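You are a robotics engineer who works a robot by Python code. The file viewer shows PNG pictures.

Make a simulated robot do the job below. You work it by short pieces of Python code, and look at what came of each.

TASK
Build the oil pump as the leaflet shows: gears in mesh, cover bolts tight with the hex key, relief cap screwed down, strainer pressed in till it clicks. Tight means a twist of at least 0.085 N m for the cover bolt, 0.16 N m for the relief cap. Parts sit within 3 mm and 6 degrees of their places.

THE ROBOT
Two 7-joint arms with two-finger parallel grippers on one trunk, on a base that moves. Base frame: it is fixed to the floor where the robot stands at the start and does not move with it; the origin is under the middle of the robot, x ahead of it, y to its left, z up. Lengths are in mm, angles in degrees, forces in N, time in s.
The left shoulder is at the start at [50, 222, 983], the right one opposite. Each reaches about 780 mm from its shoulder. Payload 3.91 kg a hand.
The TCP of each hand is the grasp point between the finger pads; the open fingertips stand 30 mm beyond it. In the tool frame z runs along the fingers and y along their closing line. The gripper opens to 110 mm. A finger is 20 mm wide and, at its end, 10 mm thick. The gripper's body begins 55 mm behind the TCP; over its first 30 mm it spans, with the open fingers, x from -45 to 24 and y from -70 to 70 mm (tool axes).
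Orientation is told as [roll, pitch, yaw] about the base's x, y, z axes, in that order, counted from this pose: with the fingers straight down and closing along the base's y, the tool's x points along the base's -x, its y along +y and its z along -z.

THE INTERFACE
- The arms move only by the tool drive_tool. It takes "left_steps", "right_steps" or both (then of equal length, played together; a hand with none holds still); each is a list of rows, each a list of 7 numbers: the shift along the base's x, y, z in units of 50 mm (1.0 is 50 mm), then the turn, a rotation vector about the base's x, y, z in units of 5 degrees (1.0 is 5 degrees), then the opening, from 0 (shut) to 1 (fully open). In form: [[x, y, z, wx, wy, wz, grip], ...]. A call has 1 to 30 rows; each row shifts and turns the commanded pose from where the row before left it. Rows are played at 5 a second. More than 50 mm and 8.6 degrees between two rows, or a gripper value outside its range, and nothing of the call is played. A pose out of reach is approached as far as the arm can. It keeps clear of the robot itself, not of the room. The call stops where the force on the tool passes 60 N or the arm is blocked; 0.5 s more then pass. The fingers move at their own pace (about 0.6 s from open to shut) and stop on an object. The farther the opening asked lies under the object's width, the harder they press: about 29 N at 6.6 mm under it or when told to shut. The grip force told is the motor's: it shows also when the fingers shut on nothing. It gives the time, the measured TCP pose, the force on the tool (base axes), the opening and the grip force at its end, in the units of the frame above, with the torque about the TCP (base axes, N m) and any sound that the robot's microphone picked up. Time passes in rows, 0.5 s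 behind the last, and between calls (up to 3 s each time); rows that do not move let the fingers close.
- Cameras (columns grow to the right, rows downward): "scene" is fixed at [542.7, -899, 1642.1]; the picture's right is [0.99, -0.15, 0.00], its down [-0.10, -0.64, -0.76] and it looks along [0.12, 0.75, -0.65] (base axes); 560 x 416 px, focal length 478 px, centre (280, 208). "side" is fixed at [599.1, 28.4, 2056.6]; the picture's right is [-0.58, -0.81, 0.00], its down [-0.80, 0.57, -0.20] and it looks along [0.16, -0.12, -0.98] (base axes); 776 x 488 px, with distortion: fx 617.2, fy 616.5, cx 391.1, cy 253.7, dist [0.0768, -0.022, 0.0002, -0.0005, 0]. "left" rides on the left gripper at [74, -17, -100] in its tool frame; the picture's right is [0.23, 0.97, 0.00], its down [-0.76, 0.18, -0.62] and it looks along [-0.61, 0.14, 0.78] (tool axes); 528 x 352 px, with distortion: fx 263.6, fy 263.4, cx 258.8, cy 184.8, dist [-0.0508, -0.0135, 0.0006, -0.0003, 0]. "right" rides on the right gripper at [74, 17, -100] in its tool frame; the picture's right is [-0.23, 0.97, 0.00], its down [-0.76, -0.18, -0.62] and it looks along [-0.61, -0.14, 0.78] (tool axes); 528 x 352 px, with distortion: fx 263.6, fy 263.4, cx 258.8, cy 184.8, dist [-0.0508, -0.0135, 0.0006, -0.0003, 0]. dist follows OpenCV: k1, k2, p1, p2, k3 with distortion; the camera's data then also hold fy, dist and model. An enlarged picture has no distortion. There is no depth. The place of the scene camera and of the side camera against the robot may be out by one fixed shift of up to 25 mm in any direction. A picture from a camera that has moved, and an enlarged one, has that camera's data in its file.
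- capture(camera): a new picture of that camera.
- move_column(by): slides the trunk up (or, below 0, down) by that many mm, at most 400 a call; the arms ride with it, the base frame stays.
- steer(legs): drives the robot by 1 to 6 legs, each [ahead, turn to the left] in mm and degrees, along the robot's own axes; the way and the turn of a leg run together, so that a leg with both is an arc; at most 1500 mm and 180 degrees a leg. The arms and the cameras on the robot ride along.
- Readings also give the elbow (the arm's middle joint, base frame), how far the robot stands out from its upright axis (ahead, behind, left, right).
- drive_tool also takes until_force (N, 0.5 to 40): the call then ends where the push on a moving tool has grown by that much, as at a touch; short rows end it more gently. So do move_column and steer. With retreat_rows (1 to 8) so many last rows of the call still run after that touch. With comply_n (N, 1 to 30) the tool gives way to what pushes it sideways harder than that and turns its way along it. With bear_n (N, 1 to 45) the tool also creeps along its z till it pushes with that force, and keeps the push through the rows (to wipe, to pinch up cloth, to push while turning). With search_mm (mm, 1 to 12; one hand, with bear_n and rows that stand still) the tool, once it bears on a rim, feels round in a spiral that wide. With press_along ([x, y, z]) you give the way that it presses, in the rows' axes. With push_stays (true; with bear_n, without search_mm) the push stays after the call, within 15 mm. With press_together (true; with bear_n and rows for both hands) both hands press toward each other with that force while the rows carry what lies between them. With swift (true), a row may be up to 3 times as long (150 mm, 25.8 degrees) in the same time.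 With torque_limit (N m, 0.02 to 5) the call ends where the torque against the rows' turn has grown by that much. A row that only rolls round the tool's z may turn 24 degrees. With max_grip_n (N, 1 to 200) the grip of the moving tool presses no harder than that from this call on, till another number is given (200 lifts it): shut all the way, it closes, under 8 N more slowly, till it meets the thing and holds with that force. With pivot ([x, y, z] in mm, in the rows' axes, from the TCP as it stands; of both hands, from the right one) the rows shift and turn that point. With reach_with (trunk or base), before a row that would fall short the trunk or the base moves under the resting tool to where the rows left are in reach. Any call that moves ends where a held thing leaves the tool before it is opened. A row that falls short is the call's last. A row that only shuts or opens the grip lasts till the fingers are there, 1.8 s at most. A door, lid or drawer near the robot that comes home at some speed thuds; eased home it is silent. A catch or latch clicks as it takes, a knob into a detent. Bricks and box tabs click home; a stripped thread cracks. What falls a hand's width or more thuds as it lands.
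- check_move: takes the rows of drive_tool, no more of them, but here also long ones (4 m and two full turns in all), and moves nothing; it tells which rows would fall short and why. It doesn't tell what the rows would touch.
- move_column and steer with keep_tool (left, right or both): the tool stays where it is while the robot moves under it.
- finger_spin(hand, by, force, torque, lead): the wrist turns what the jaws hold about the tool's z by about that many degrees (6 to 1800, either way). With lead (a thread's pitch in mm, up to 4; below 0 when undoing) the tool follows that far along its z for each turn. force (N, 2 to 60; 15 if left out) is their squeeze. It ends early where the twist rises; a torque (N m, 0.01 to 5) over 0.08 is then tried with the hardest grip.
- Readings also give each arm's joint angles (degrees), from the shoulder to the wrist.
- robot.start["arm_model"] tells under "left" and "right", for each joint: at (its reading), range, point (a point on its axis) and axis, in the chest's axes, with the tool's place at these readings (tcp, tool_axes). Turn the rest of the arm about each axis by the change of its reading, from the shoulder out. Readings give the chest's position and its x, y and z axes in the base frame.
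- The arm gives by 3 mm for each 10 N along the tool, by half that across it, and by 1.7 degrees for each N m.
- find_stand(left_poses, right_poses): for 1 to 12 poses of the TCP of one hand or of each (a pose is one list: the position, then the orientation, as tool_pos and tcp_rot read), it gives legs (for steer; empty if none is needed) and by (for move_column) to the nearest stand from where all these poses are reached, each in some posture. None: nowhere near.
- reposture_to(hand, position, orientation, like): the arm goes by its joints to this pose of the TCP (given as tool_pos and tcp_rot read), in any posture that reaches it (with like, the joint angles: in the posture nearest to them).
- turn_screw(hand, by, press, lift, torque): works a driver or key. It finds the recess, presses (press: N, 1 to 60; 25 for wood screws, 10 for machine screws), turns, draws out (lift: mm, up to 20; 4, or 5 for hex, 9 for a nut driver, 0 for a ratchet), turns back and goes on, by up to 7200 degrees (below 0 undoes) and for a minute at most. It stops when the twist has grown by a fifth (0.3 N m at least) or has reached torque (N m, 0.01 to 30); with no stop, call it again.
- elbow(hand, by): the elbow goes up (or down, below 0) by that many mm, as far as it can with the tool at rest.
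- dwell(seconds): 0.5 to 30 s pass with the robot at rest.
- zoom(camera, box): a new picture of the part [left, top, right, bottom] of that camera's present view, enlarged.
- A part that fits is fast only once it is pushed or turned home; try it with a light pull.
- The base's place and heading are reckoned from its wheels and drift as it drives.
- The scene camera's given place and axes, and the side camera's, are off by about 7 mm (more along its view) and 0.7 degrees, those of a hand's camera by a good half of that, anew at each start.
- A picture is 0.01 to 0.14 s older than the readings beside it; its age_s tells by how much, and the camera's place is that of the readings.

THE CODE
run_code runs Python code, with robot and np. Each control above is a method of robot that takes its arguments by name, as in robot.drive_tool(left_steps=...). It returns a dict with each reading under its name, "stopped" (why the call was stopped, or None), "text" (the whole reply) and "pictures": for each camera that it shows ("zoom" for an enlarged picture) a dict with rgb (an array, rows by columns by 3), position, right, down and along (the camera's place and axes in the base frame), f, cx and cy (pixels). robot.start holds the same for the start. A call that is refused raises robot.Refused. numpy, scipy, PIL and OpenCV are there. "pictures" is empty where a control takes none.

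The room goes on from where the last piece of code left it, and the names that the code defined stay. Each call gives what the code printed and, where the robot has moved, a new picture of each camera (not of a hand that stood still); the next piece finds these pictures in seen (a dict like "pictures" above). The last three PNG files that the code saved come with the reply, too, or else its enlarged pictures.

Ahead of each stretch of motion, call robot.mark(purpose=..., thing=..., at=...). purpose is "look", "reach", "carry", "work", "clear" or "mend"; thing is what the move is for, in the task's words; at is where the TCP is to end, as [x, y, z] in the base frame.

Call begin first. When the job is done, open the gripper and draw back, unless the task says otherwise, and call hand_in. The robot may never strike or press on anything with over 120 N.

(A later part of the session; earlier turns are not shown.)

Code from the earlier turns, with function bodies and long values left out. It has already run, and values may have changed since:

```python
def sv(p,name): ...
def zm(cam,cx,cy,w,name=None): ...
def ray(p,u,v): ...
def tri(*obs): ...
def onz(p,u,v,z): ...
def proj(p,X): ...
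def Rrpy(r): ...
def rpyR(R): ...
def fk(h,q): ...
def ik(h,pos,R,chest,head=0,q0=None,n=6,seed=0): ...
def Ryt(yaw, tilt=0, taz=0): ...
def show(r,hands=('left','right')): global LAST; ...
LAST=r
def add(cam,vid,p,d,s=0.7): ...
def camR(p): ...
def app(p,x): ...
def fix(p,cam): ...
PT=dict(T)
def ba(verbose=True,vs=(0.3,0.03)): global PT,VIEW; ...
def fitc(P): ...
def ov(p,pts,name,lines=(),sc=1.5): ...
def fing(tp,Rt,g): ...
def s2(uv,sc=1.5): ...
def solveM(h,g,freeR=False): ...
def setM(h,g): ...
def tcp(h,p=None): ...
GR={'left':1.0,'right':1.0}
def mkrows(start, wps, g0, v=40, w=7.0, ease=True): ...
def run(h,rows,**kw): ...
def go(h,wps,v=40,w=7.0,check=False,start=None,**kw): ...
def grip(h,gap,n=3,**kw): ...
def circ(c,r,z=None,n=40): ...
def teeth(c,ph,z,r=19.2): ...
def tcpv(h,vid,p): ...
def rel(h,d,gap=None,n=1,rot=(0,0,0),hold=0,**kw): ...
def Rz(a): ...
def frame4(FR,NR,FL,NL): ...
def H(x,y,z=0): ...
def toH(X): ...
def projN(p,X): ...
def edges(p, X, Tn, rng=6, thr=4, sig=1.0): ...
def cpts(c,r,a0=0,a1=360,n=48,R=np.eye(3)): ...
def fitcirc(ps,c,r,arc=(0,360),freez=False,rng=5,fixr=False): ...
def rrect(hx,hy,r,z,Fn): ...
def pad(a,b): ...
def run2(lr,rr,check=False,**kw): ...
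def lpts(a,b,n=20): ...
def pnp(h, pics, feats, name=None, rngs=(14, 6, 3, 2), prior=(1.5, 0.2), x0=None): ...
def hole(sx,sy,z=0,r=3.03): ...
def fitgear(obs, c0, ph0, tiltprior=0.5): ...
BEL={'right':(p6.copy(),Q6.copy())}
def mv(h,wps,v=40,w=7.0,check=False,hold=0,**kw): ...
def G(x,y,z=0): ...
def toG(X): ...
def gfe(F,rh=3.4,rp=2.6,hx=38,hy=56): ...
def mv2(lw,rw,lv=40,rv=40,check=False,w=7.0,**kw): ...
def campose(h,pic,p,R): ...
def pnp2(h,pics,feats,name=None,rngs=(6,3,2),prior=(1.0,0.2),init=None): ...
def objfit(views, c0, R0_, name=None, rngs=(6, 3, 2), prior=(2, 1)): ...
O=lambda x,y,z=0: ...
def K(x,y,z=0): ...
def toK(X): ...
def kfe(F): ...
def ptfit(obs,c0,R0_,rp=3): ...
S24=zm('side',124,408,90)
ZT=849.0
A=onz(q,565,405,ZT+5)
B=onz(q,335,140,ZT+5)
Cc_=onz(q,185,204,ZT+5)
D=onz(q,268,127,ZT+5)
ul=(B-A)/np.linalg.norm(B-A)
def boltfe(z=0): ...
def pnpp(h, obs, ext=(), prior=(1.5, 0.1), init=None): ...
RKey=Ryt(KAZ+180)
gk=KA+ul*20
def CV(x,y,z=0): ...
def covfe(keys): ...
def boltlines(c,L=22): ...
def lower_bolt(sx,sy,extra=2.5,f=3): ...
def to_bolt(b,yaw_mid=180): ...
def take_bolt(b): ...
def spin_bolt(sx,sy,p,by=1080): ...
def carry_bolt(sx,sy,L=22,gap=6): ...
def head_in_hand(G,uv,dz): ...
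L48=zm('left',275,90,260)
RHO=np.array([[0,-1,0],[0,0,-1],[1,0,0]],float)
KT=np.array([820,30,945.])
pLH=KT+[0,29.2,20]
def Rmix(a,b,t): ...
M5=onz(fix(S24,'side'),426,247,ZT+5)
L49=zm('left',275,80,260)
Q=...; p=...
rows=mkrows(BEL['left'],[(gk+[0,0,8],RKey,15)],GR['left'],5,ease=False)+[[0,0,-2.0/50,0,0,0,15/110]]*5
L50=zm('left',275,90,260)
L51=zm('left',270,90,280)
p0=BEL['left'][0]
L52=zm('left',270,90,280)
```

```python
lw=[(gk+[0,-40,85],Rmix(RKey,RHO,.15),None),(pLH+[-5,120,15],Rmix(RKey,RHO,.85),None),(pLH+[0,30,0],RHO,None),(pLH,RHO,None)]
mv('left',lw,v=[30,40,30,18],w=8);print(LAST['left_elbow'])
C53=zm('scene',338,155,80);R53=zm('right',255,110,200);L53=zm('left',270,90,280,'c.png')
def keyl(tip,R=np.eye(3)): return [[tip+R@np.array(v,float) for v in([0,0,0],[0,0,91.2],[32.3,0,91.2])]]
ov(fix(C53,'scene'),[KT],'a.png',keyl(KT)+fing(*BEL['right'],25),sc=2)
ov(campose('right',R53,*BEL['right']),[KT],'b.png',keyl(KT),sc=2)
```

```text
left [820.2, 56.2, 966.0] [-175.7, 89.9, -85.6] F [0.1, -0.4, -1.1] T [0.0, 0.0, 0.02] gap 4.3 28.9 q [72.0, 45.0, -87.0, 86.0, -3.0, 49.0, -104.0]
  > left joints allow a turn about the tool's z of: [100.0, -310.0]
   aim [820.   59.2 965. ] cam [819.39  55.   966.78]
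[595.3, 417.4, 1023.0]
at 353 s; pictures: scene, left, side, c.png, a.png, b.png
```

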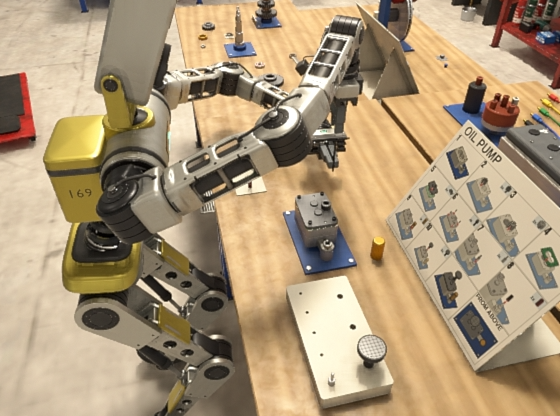

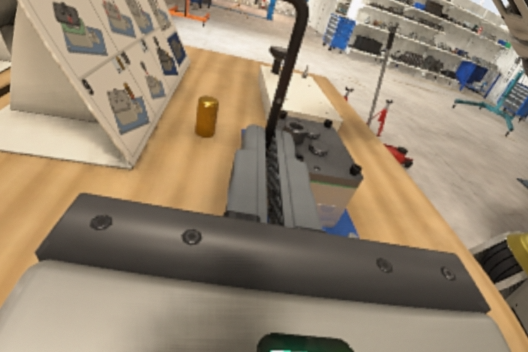

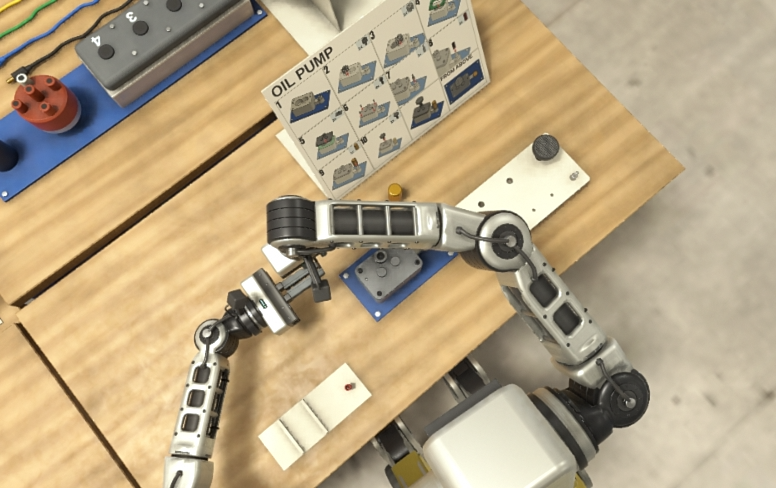

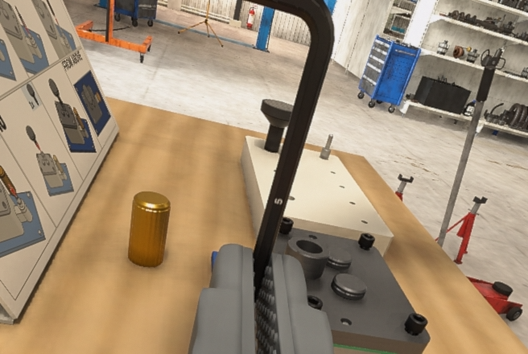

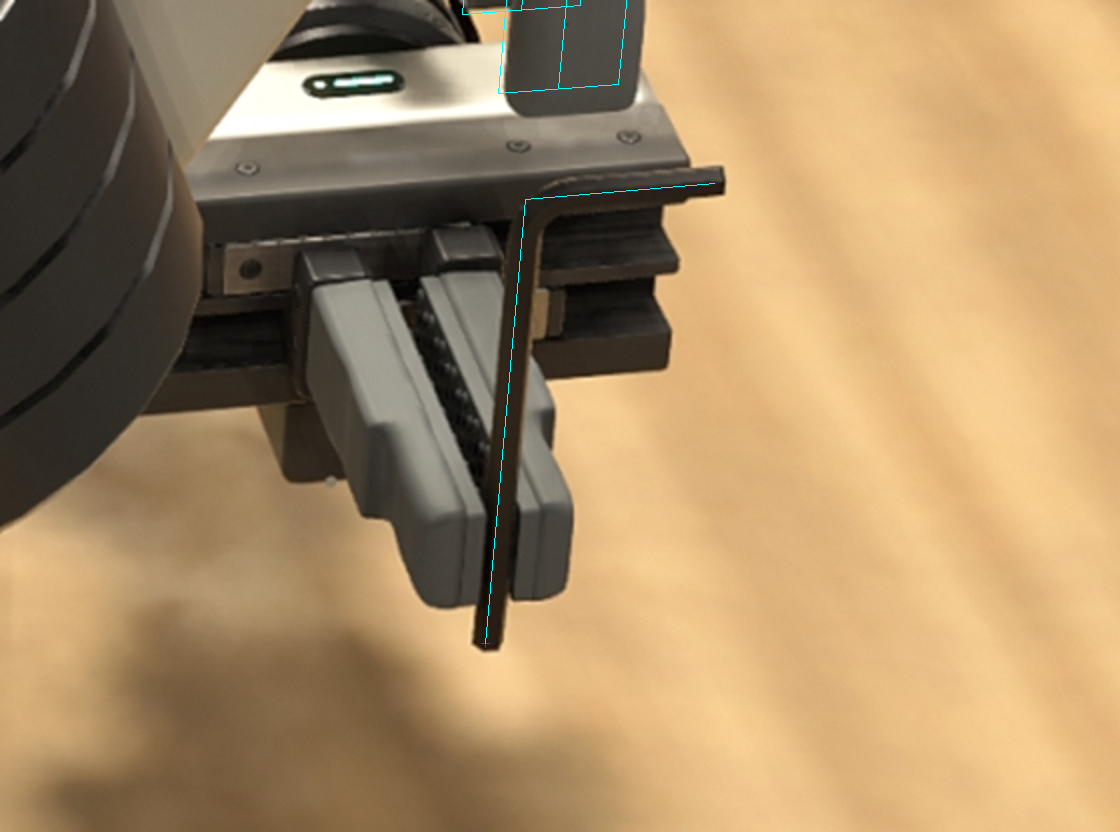

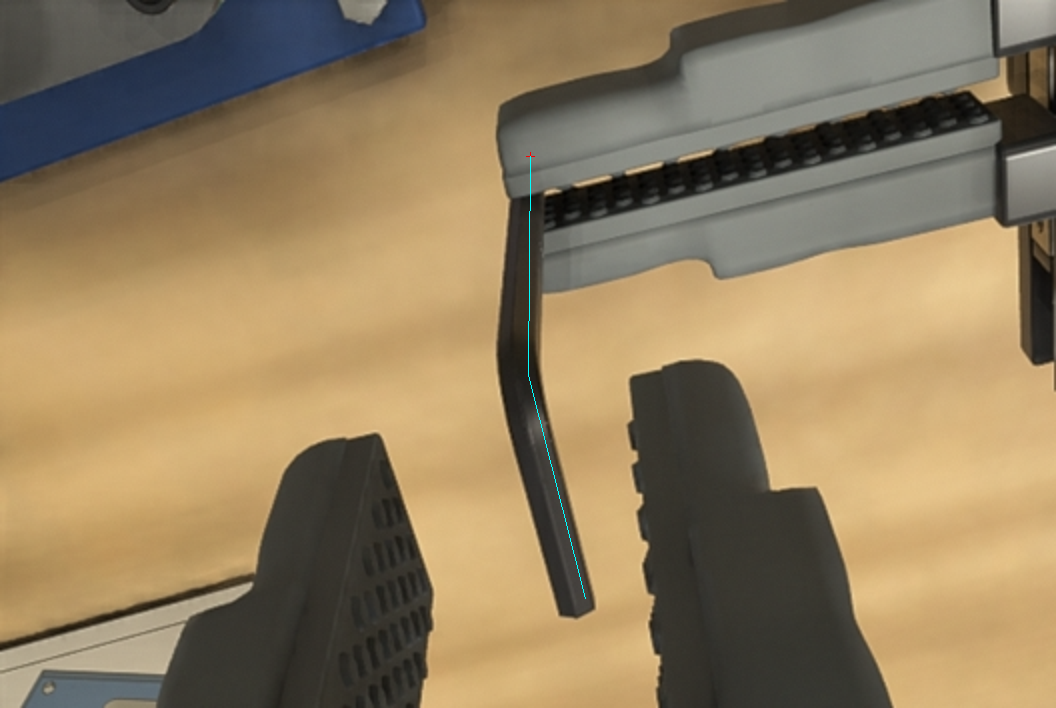

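```python
tg=KT+[0,-0.8,81]
robot.mark(purpose='reach',thing='hex key',at=list(tg))
mv('right',[(tg,Ryt(0),18)],v=16)
C54=zm('scene',338,150,70);R54=zm('right',255,120,160);L54=zm('left',290,70,240)
ov(fix(C54,'scene'),[KT],'a.png',keyl(KT)+fing(*BEL['right'],19),sc=2)
ov(campose('right',R54,*BEL['right']),[KT],'b.png',keyl(KT),sc=2)
ov(campose('left',L54,*BEL['left']),[KT],'c.png',keyl(KT)+fing(*BEL['right'],19),sc=2)
```

```text
right [821.8, 28.5, 1026.7] [0.0, 0.2, 0.1] F [-0.4, -0.2, -0.1] T [0.01, -0.02, -0.03] gap 18.9 0.1 q [104.0, 2.0, -86.0, 63.0, -79.0, 100.0, -118.0]
  > right joints allow a turn about the tool's z of: [310.0, -50.0]
   aim [ 820.    29.2 1026. ] cam [ 817.67   31.29 1027.18]
at 355 s; pictures: scene, right, left, side, a.png, b.png, c.png
```

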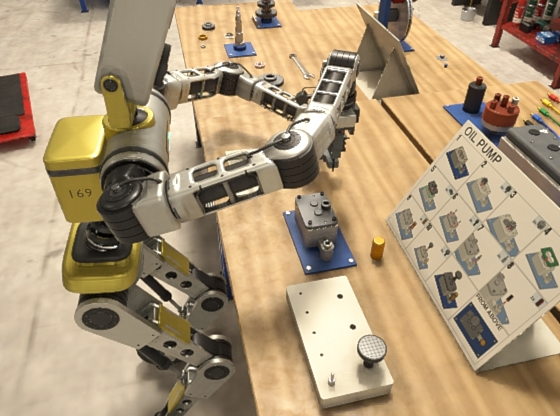

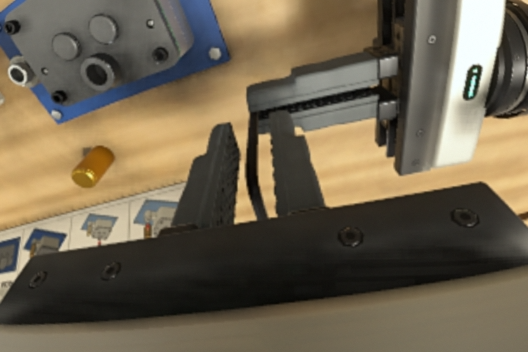

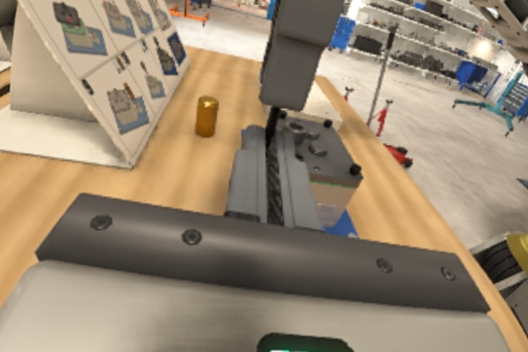

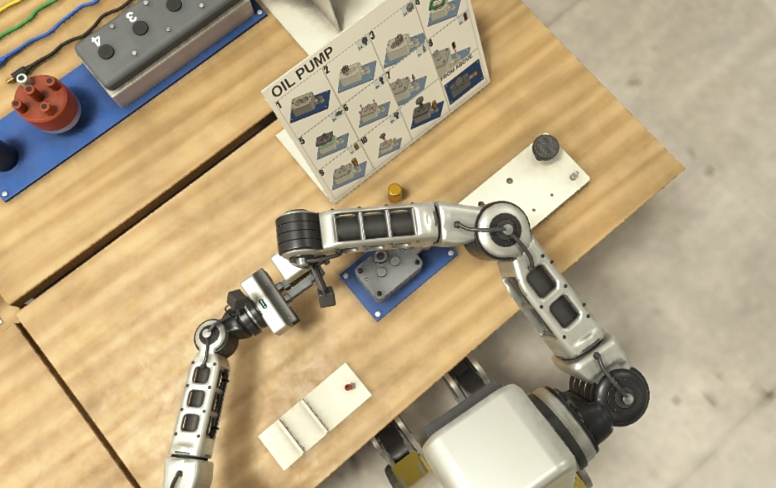

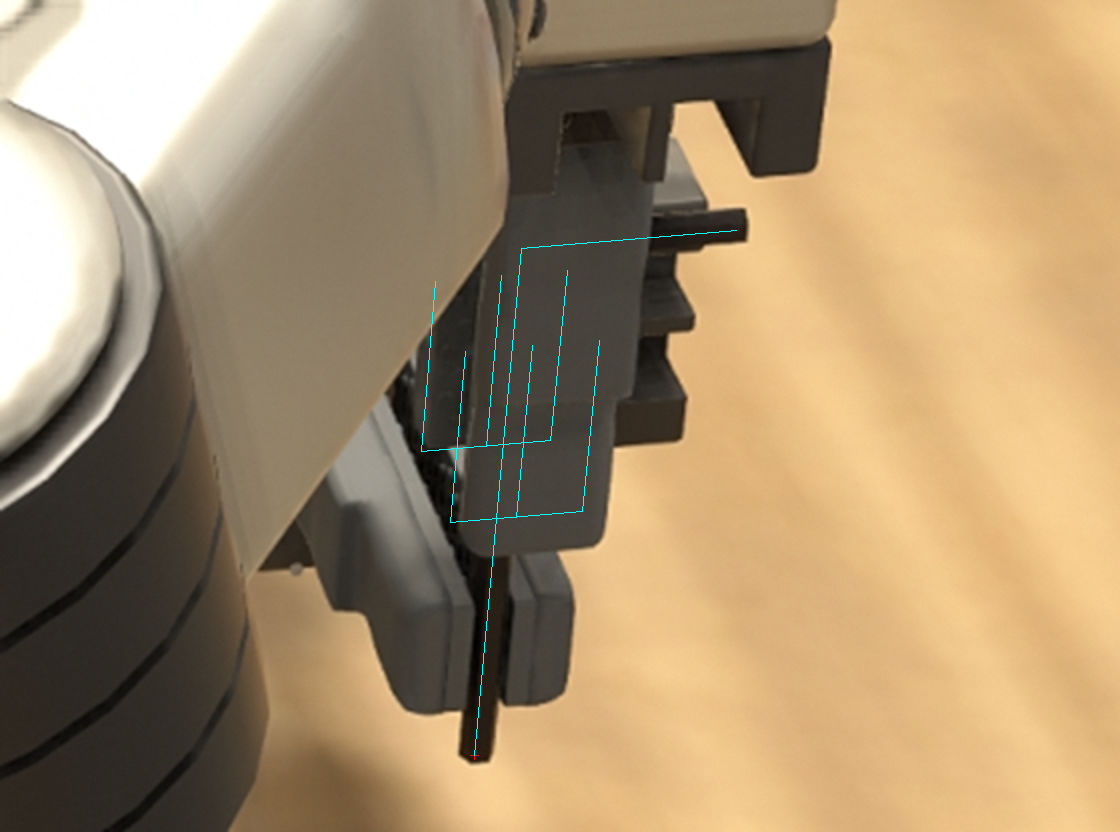

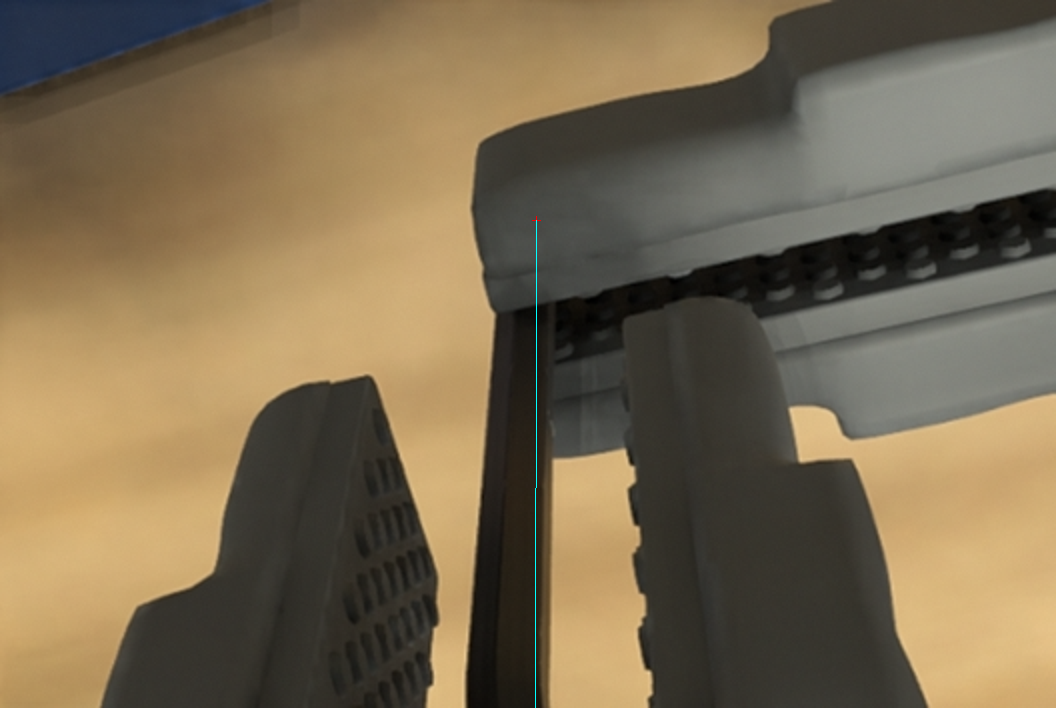

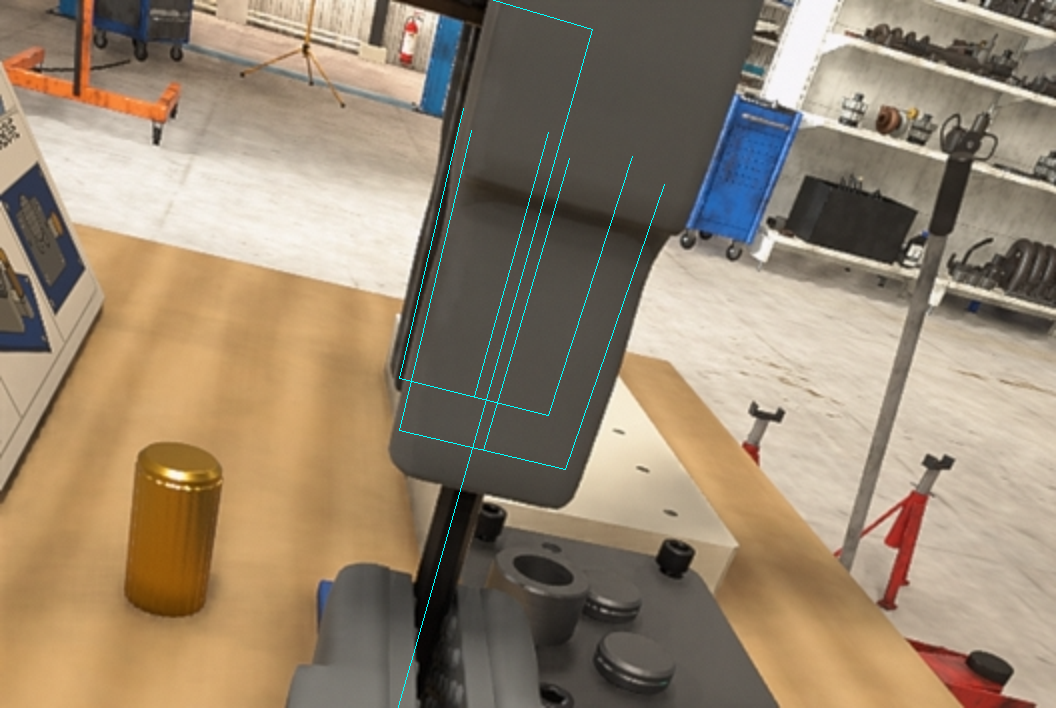

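```python
run('right',[[0.3/50,-0.6/50,0,0,0,0,12/110],[0,0,0,0,0,0,0],[0,0,0,0,0,0,0]],max_grip_n=200)
show(LAST)
BEL['right']=(tg+[0.3,-0.6,0],Ryt(0))
```

```text
right [821.7, 28.0, 1026.8] [0.2, 0.2, 0.1] F [-0.2, -0.4, 0.7] T [0.12, 0.02, -0.02] gap 4.5 28.6 q [104.0, 2.0, -86.0, 63.0, -79.0, 100.0, -118.0]
  > right joints allow a turn about the tool's z of: [310.0, -50.0]
left [820.0, 56.5, 966.3] [172.3, 89.8, -97.4] F [0.2, 0.4, -0.2] T [-0.12, -0.02, 0.0] gap 4.3 29.0 q [72.0, 45.0, -87.0, 86.0, -3.0, 49.0, -104.0]
right [821.7, 28.0, 1026.8] [0.2, 0.2, 0.1] F [-0.2, -0.4, 0.7] T [0.12, 0.02, -0.02] gap 4.5 28.6 q [104.0, 2.0, -86.0, 63.0, -79.0, 100.0, -118.0]
  > right joints allow a turn about the tool's z of: [310.0, -50.0]
at 356 s; pictures: scene, right, left, side
```

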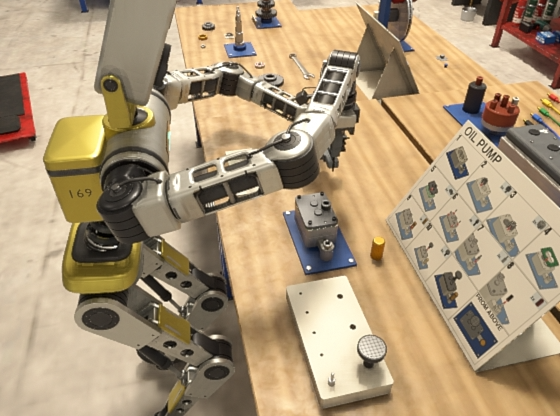

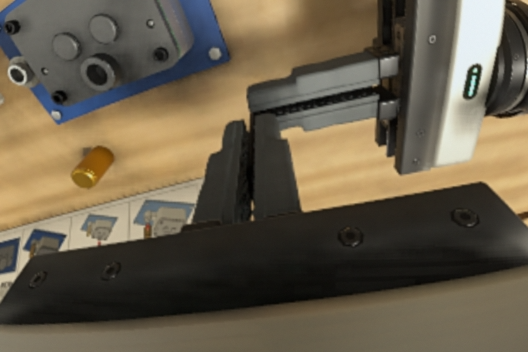

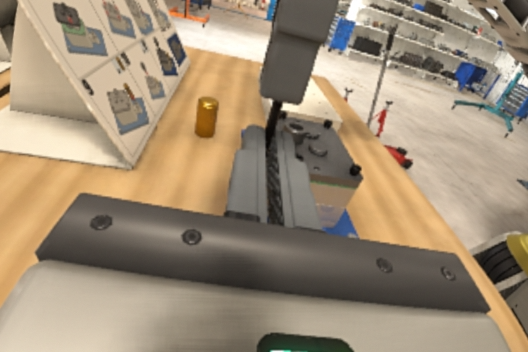

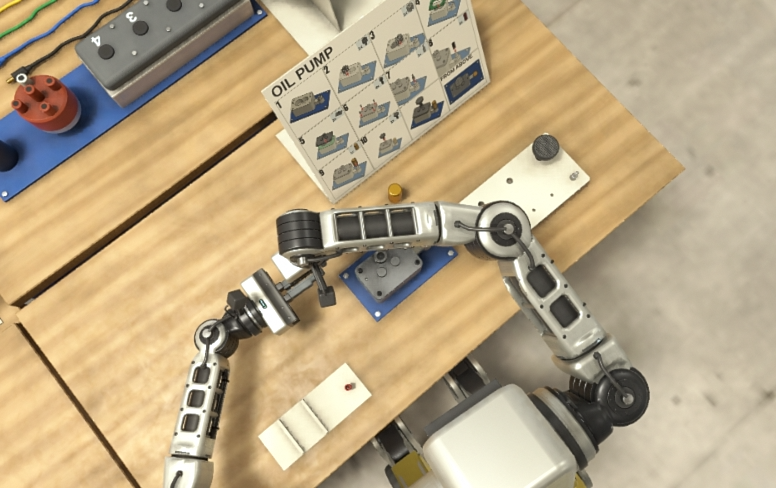

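```python
robot.mark(purpose='clear',thing='hex key',at=list(pLH+[0,70,0]))
run('left',[[0,0,0,0,0,0,20/110],[0,0,0,0,0,0,24/110]])
mv('left',[(pLH+[0,70,0],None,24)],v=25)
KL_=81.0
def over(sx,sy,h=5,ztop=17.3): return H(28*sx,46*sy,ztop+h+KL_)
tg=over(1,1)
robot.mark(purpose='carry',thing='hex key',at=list(tg))
mv('right',[(tg+[0,0,10],None,None),(tg,None,None)],v=[30,8])
R55=zm('right',200,90,330,'a.png');L55=zm('left',315,105,110,'b.png');C55=zm('scene',325,190,60,'c.png')
```

```text
left [820.0, 56.4, 966.5] [176.0, 89.7, -93.9] F [0.5, 1.0, -1.0] T [0.02, -0.02, 0.0] gap 23.6 0.0 q [72.0, 45.0, -87.0, 86.0, -3.0, 49.0, -104.0]
  > left joints allow a turn about the tool's z of: [100.0, -310.0]
left [820.2, 126.2, 965.1] [175.7, 89.7, -94.1] F [-0.9, 0.4, 0.2] T [0.0, 0.0, 0.01] gap 23.6 0.0 q [72.0, 53.0, -87.0, 84.0, -2.0, 59.0, -104.0]
  > left joints allow a turn about the tool's z of: [100.0, -300.0]
   aim [820.  129.2 965. ] cam [818.32 125.74 965.74]
right [782.6, -28.0, 1015.4] [0.0, 0.2, 0.1] F [0.1, 0.0, -0.1] T [-0.02, 0.01, -0.01] gap 4.5 29.3 q [103.0, 17.0, -86.0, 85.0, -78.0, 99.0, -110.0]
  > right joints allow a turn about the tool's z of: [310.0, -60.0]
   aim [ 781.46  -27.47 1013.66] cam [ 779.94  -25.3  1015.41]
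at 360 s; pictures: scene, right, left, side, a.png, b.png, c.png
```

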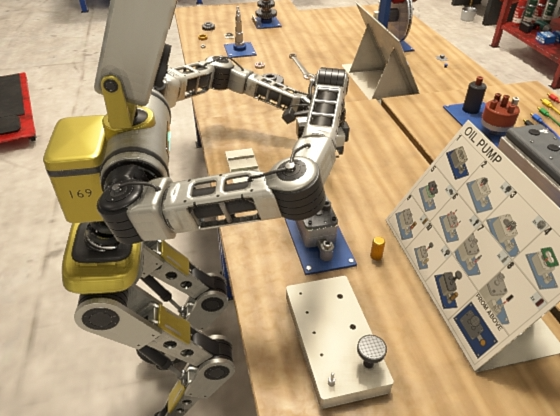

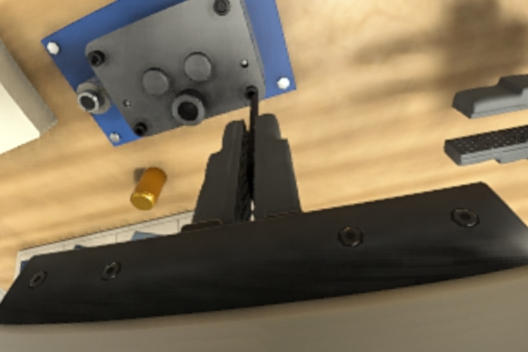

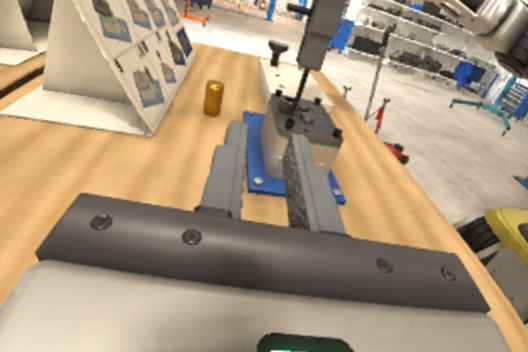

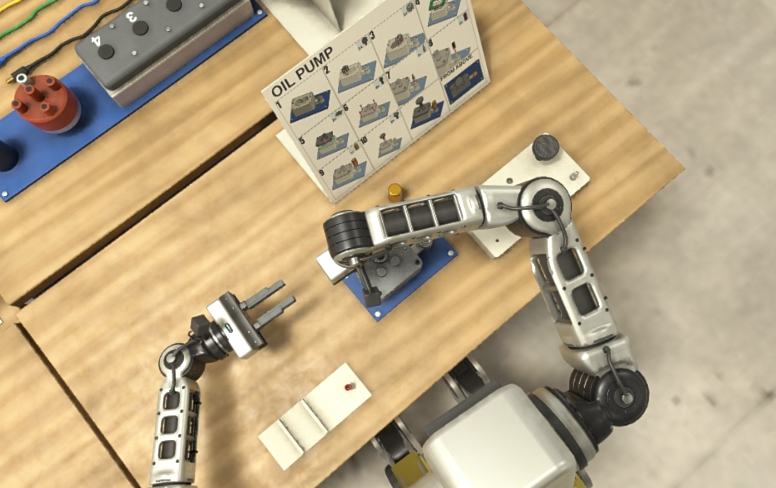

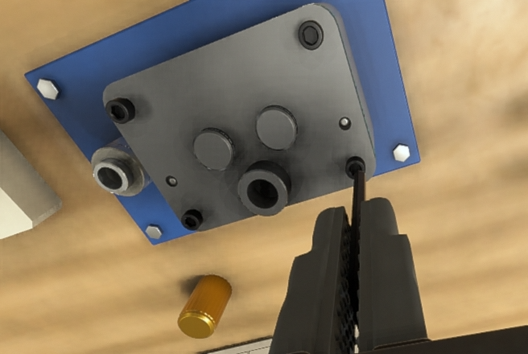

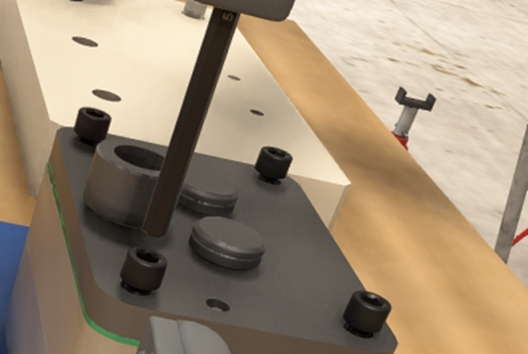

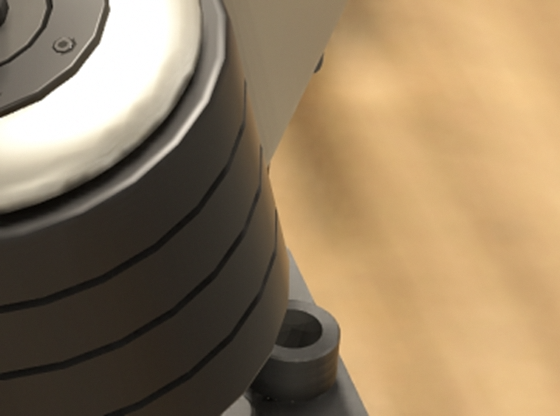

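```python
def BH(sx,sy,z=17.3): return H(28*sx,46*sy,z)
pL_,QL_=pnpp('left',[(L55,BH(1,1),(147,258)),(L55,BH(-1,1),(370,299)),(L55,BH(1,-1),(94,113)),(L55,BH(-1,-1),(275,153))],prior=(2,.3));print(pL_)
BEL['left']=(pL_,QL_)
p,Q=pnpp('right',[(R55,BH(-1,-1),(119,109.5)),(R55,BH(-1,1),(310.5,35)),(R55,BH(1,-1),(192,220)),(R55,PT['plate_NR'],(48,88)),(R55,PT['plate_FL'],(402,153)),(R55,PT['plate_FR'],(153,232)),(R55,PT['pinL_top'],(345,123))],prior=(2,.2));print(toH(p),rpyR(Q))
G55=zm('right',254,100,60)
ov(campose('right',G55,p,Q),[BH(1,1),p+Q@[0,0,81]],'a.png',[circ(BH(1,1),5),circ(p+Q@[0,0,81],2.8),[p,p+Q@[0,0,81]]],sc=2)
L55b=zm('left',297,100,50)
ov(campose('left',L55b,pL_,QL_),[BH(1,1),p+Q@[0,0,81]],'b.png',[circ(BH(1,1),5),circ(p+Q@[0,0,81],2.8),[p,p+Q@[0,0,81]]],sc=2)
```

```text
pnpp [ 0.46  1.27  0.08 -0.1  -0.06 -0.16] res [-0.3 -0.7  0.1  0.9 -0.1  0.5  0.2 -0.8]
[820.46 130.47 965.08]
pnpp [ 1.05  1.89  2.89 -0.07  0.22  0.26] res [-0.5  2.1  1.1  0.5 -0.9  1.5 -0.3 -0.3 -0.4 -0.9  0.8 -0.9  0.3 -2.5]
[ 29.19  47.8  106.19] [-0.07  0.22  0.26]
at 360 s; pictures: a.png, b.png
```

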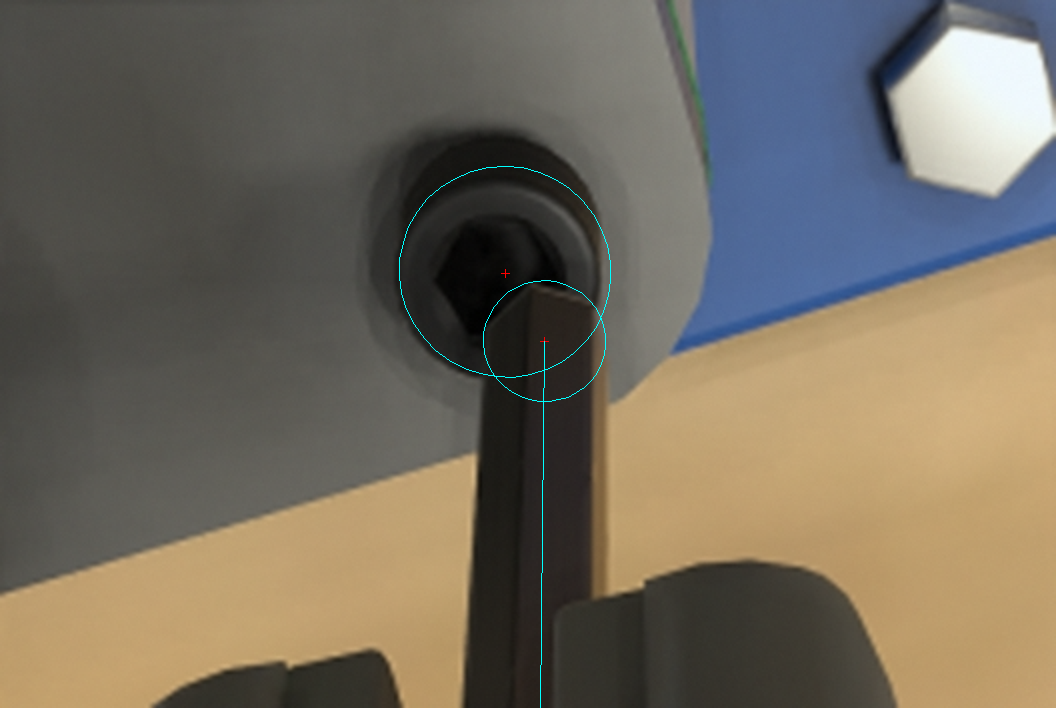

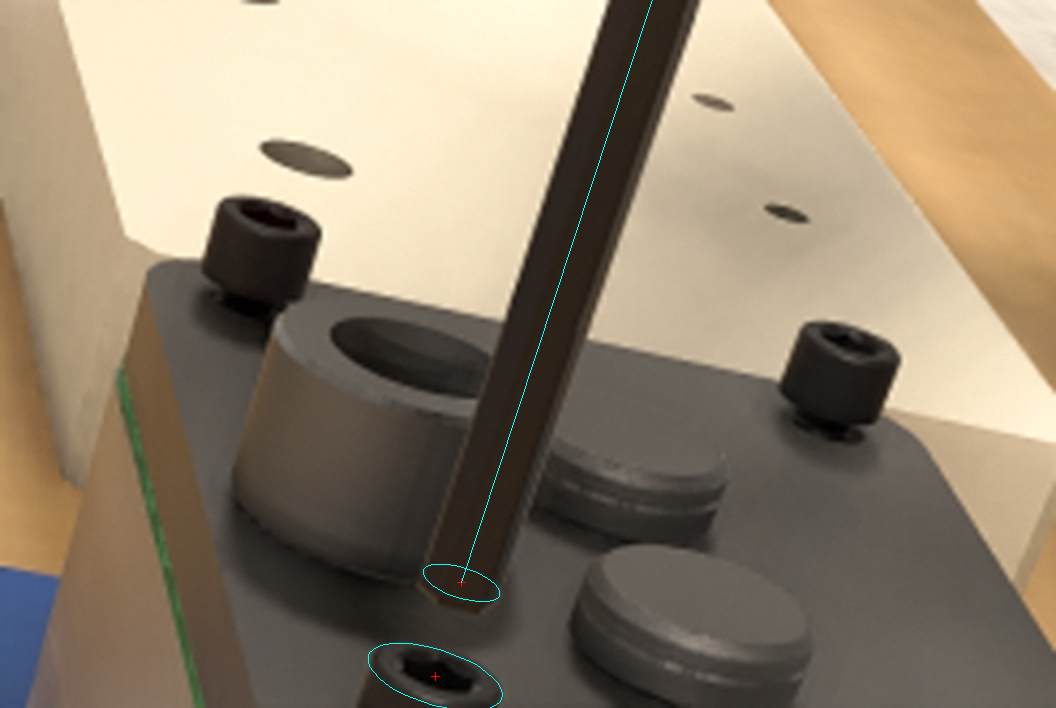

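```python
KL_=82.0
tip=p+Q@[0,0,KL_];d=BH(1,1,17.3+5)-tip;print(d)
run('right',[[*(d/50),0,0,0,0]])
robot.mark(purpose='work',thing='cover bolt',at=list(BH(1,1,15.3-3+KL_)))
r=robot.turn_screw(hand='right',by=1080,press=10,lift=5,torque=0.15);show(r,('right',))
L56=zm('left',315,105,110,'b.png');R56=zm('right',254,110,330,'a.png')
```

```text
[-0.74 -1.79 -1.89]
right [782.2, -30.0, 1012.8] [0.0, 0.2, 0.1] F [-1.0, 0.3, -0.2] T [0.02, -0.01, 0.02] gap 4.5 28.9 q [103.0, 17.0, -86.0, 85.0, -78.0, 99.0, -110.0]
  > right joints allow a turn about the tool's z of: [310.0, -60.0]
right [781.7, -30.7, 1012.9] [0.2, -0.3, 108.8] F [-0.1, 0.3, -0.5] T [-0.02, 0.02, 0.0] gap 4.5 29.0 q [113.0, 17.0, -99.0, 86.0, -68.0, 90.0, 138.0]
  > turned: 291.0
at 422 s; pictures: scene, right, left, side, b.png, a.png
```

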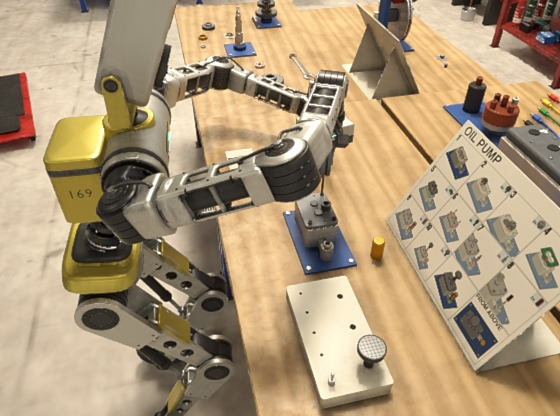

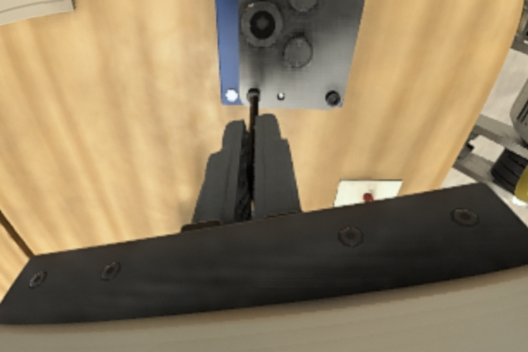

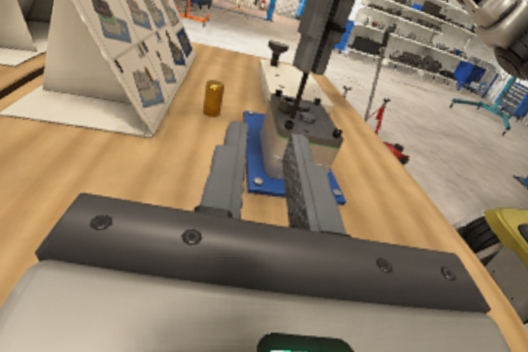

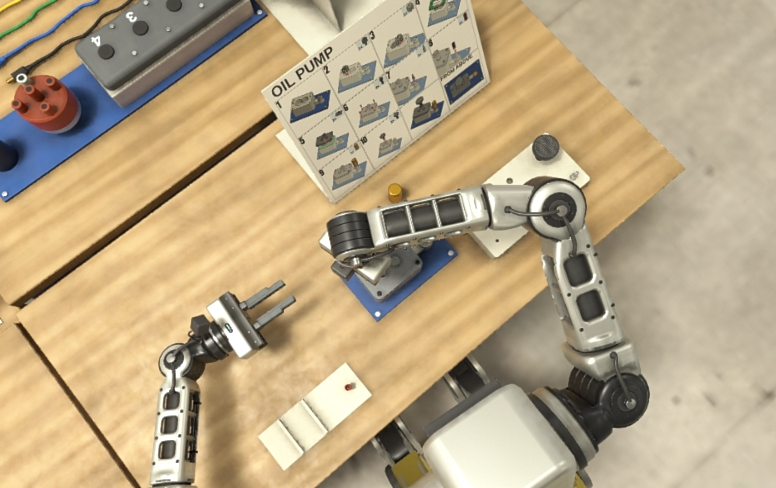

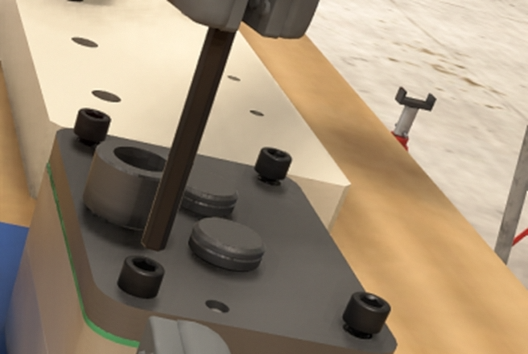

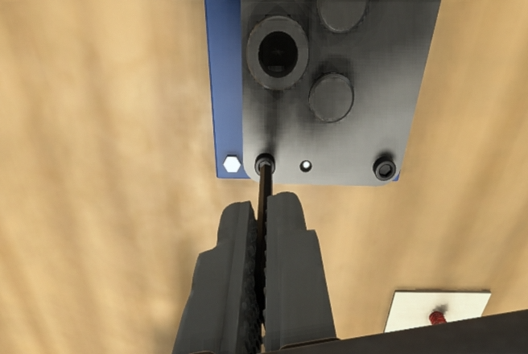

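```python
def bright(p,g=.55):
    q=dict(p);q['rgb']=(255*(np.asarray(p['rgb'])/255.)**g).astype(np.uint8);return q
def hexl(c,ph,r=2.95): return [np.array(c)+r*np.array([np.cos(a),np.sin(a),0]) for a in np.radians(ph+60*np.arange(7))]
def lview(sx,sy,name,z=16.3,tip=None):
    u,v=proj(campose('left',seen_left,*BEL['left']),BH(sx,sy,z+2))
    L=zm('left',u,v,44);q=bright(campose('left',L,*BEL['left']))
    ov(q,[BH(sx,sy,zz) for zz in(15.3,16.3,17.3)]+([tip] if tip is not None else []),name,[circ(BH(sx,sy,z),5),circ(BH(sx,sy,z-6),5)]+([circ(tip,2.4)] if tip is not None else []),sc=2);return q
seen_left=robot.capture(camera='left')['pictures']['left']
Qn=Rrpy(LAST['right_tcp_rot'])
p,Q=pnpp('right',[(R56,BH(-1,1),(385.5,169)),(R56,PT['plate_FL'],(232,164)),(R56,PT['pinL_top'],(306,165)),(R56,H(23.5,0.3,23.3),(277,52))],prior=(2,.2),init=(BH(1,1,17.3+5+82),Qn));print(toH(p),rpyR(Q))
tip=p+Q@[0,0,KL_];print('tip',toH(tip))
G56=zm('right',254,98,44);q=bright(campose('right',G56,p,Q))
ov(q,[BH(1,1,16.3),tip],'a.png',[circ(BH(1,1,16.3),5),hexl(BH(1,1,16),108.8)],sc=2)
lview(1,1,'b.png',16.3,tip);
```

```text
pnpp [-0.53 -0.31 -3.52 -0.13 -0.07 -0.04] res [ 0.2  0.3 -0.8 -0.7  0.3 -2.1  0.2  1.6]
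[ 27.45  45.73 100.78] [  0.18  -0.15 108.76]
tip [27.15 45.87 18.78]
at 422 s; pictures: a.png, b.png
```

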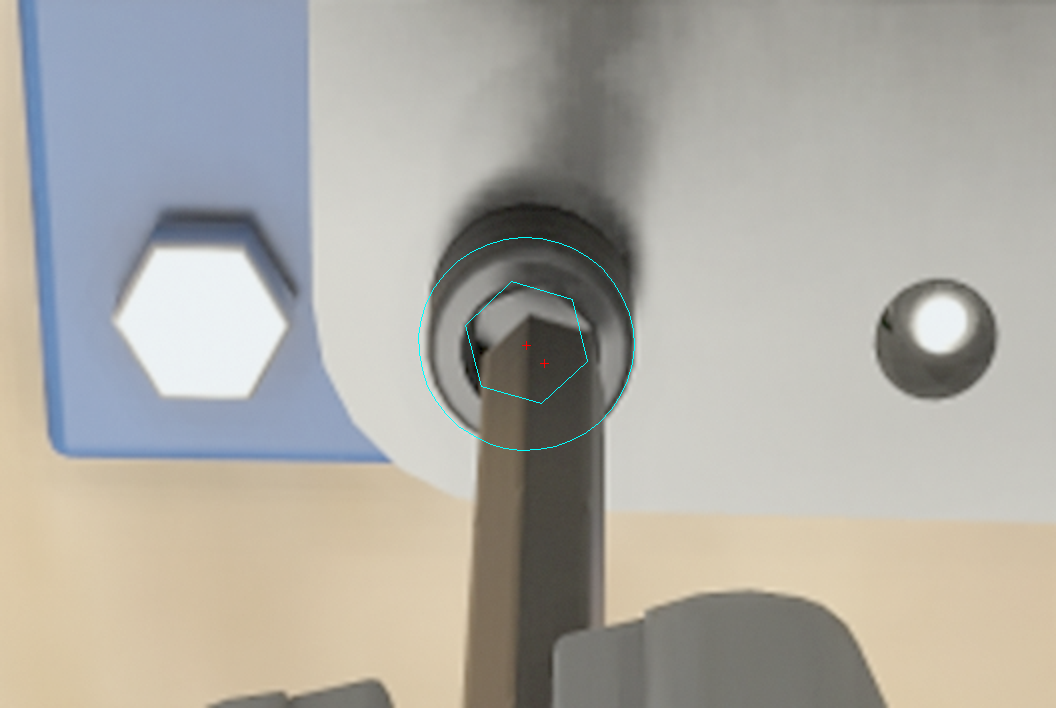

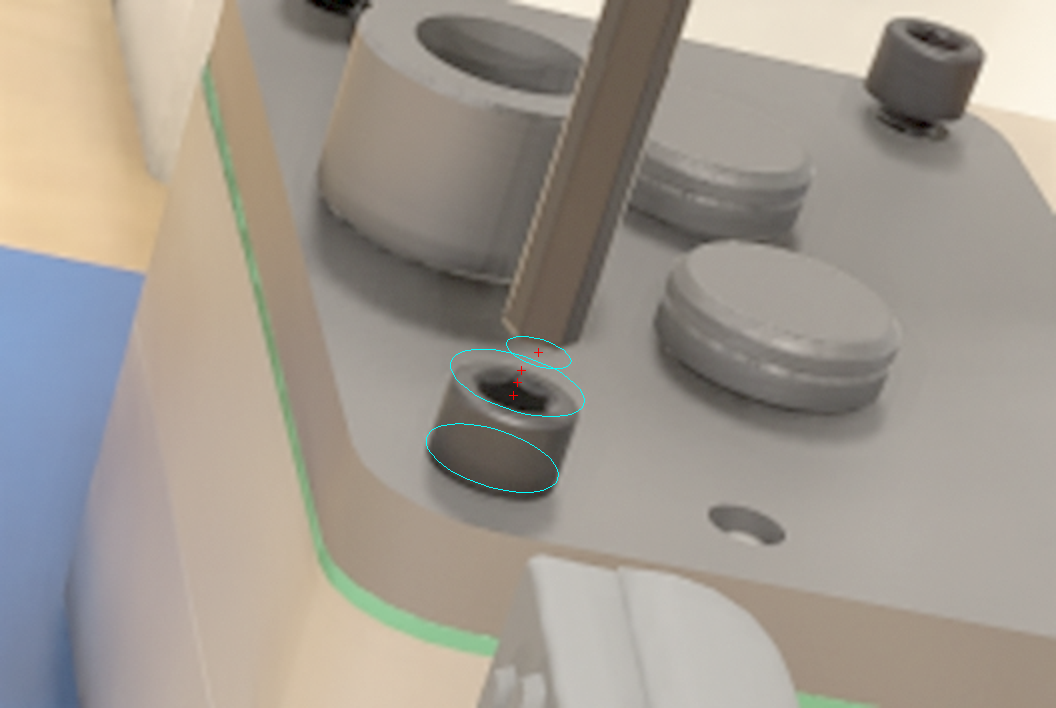

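```python
def roll(deg,step=23,d=(0,0,0),**kw):
    n=int(np.ceil(abs(deg)/step));dd=np.array(d,float)/50/n
    return run('right',[[float(dd[0]),float(dd[1]),float(dd[2]),0,0,deg/n/5,0]]*n,**kw)
robot.mark(purpose='work',thing='cover bolt',at=list(BH(1,1,15.3-3+KL_)))
r=roll(300)
def keyview(sx,sy,zt,ztip,ph=None):
    Qn=Rrpy(LAST['right_tcp_rot']);p0=BH(sx,sy,ztip)-Qn@[0,0,KL_]
    G=zm('right',254,96,44);q=bright(campose('right',G,p0,Qn));y=LAST['right_tcp_rot'][2]
    ov(q,[BH(sx,sy,zt),p0+Qn@[0,0,KL_]],'a.png',[circ(BH(sx,sy,zt),5),hexl(BH(sx,sy,zt-.4),y if ph is None else ph)],sc=2)
    ql=lview(sx,sy,'b.png',zt,BH(sx,sy,ztip));return q,ql,p0,Qn
KV=keyview(1,1,15.9,20.3)
```

```text
right [780.6, -30.9, 1013.4] [0.2, -0.4, 48.9] F [-0.4, 0.2, -0.3] T [-0.02, 0.01, 0.0] gap 4.5 28.9 q [101.0, 17.0, -82.0, 86.0, -80.0, 101.0, -158.0]
  > right joints allow a turn about the tool's z of: [360.0, -10.0]
at 426 s; pictures: scene, right, left, side, a.png, b.png
```

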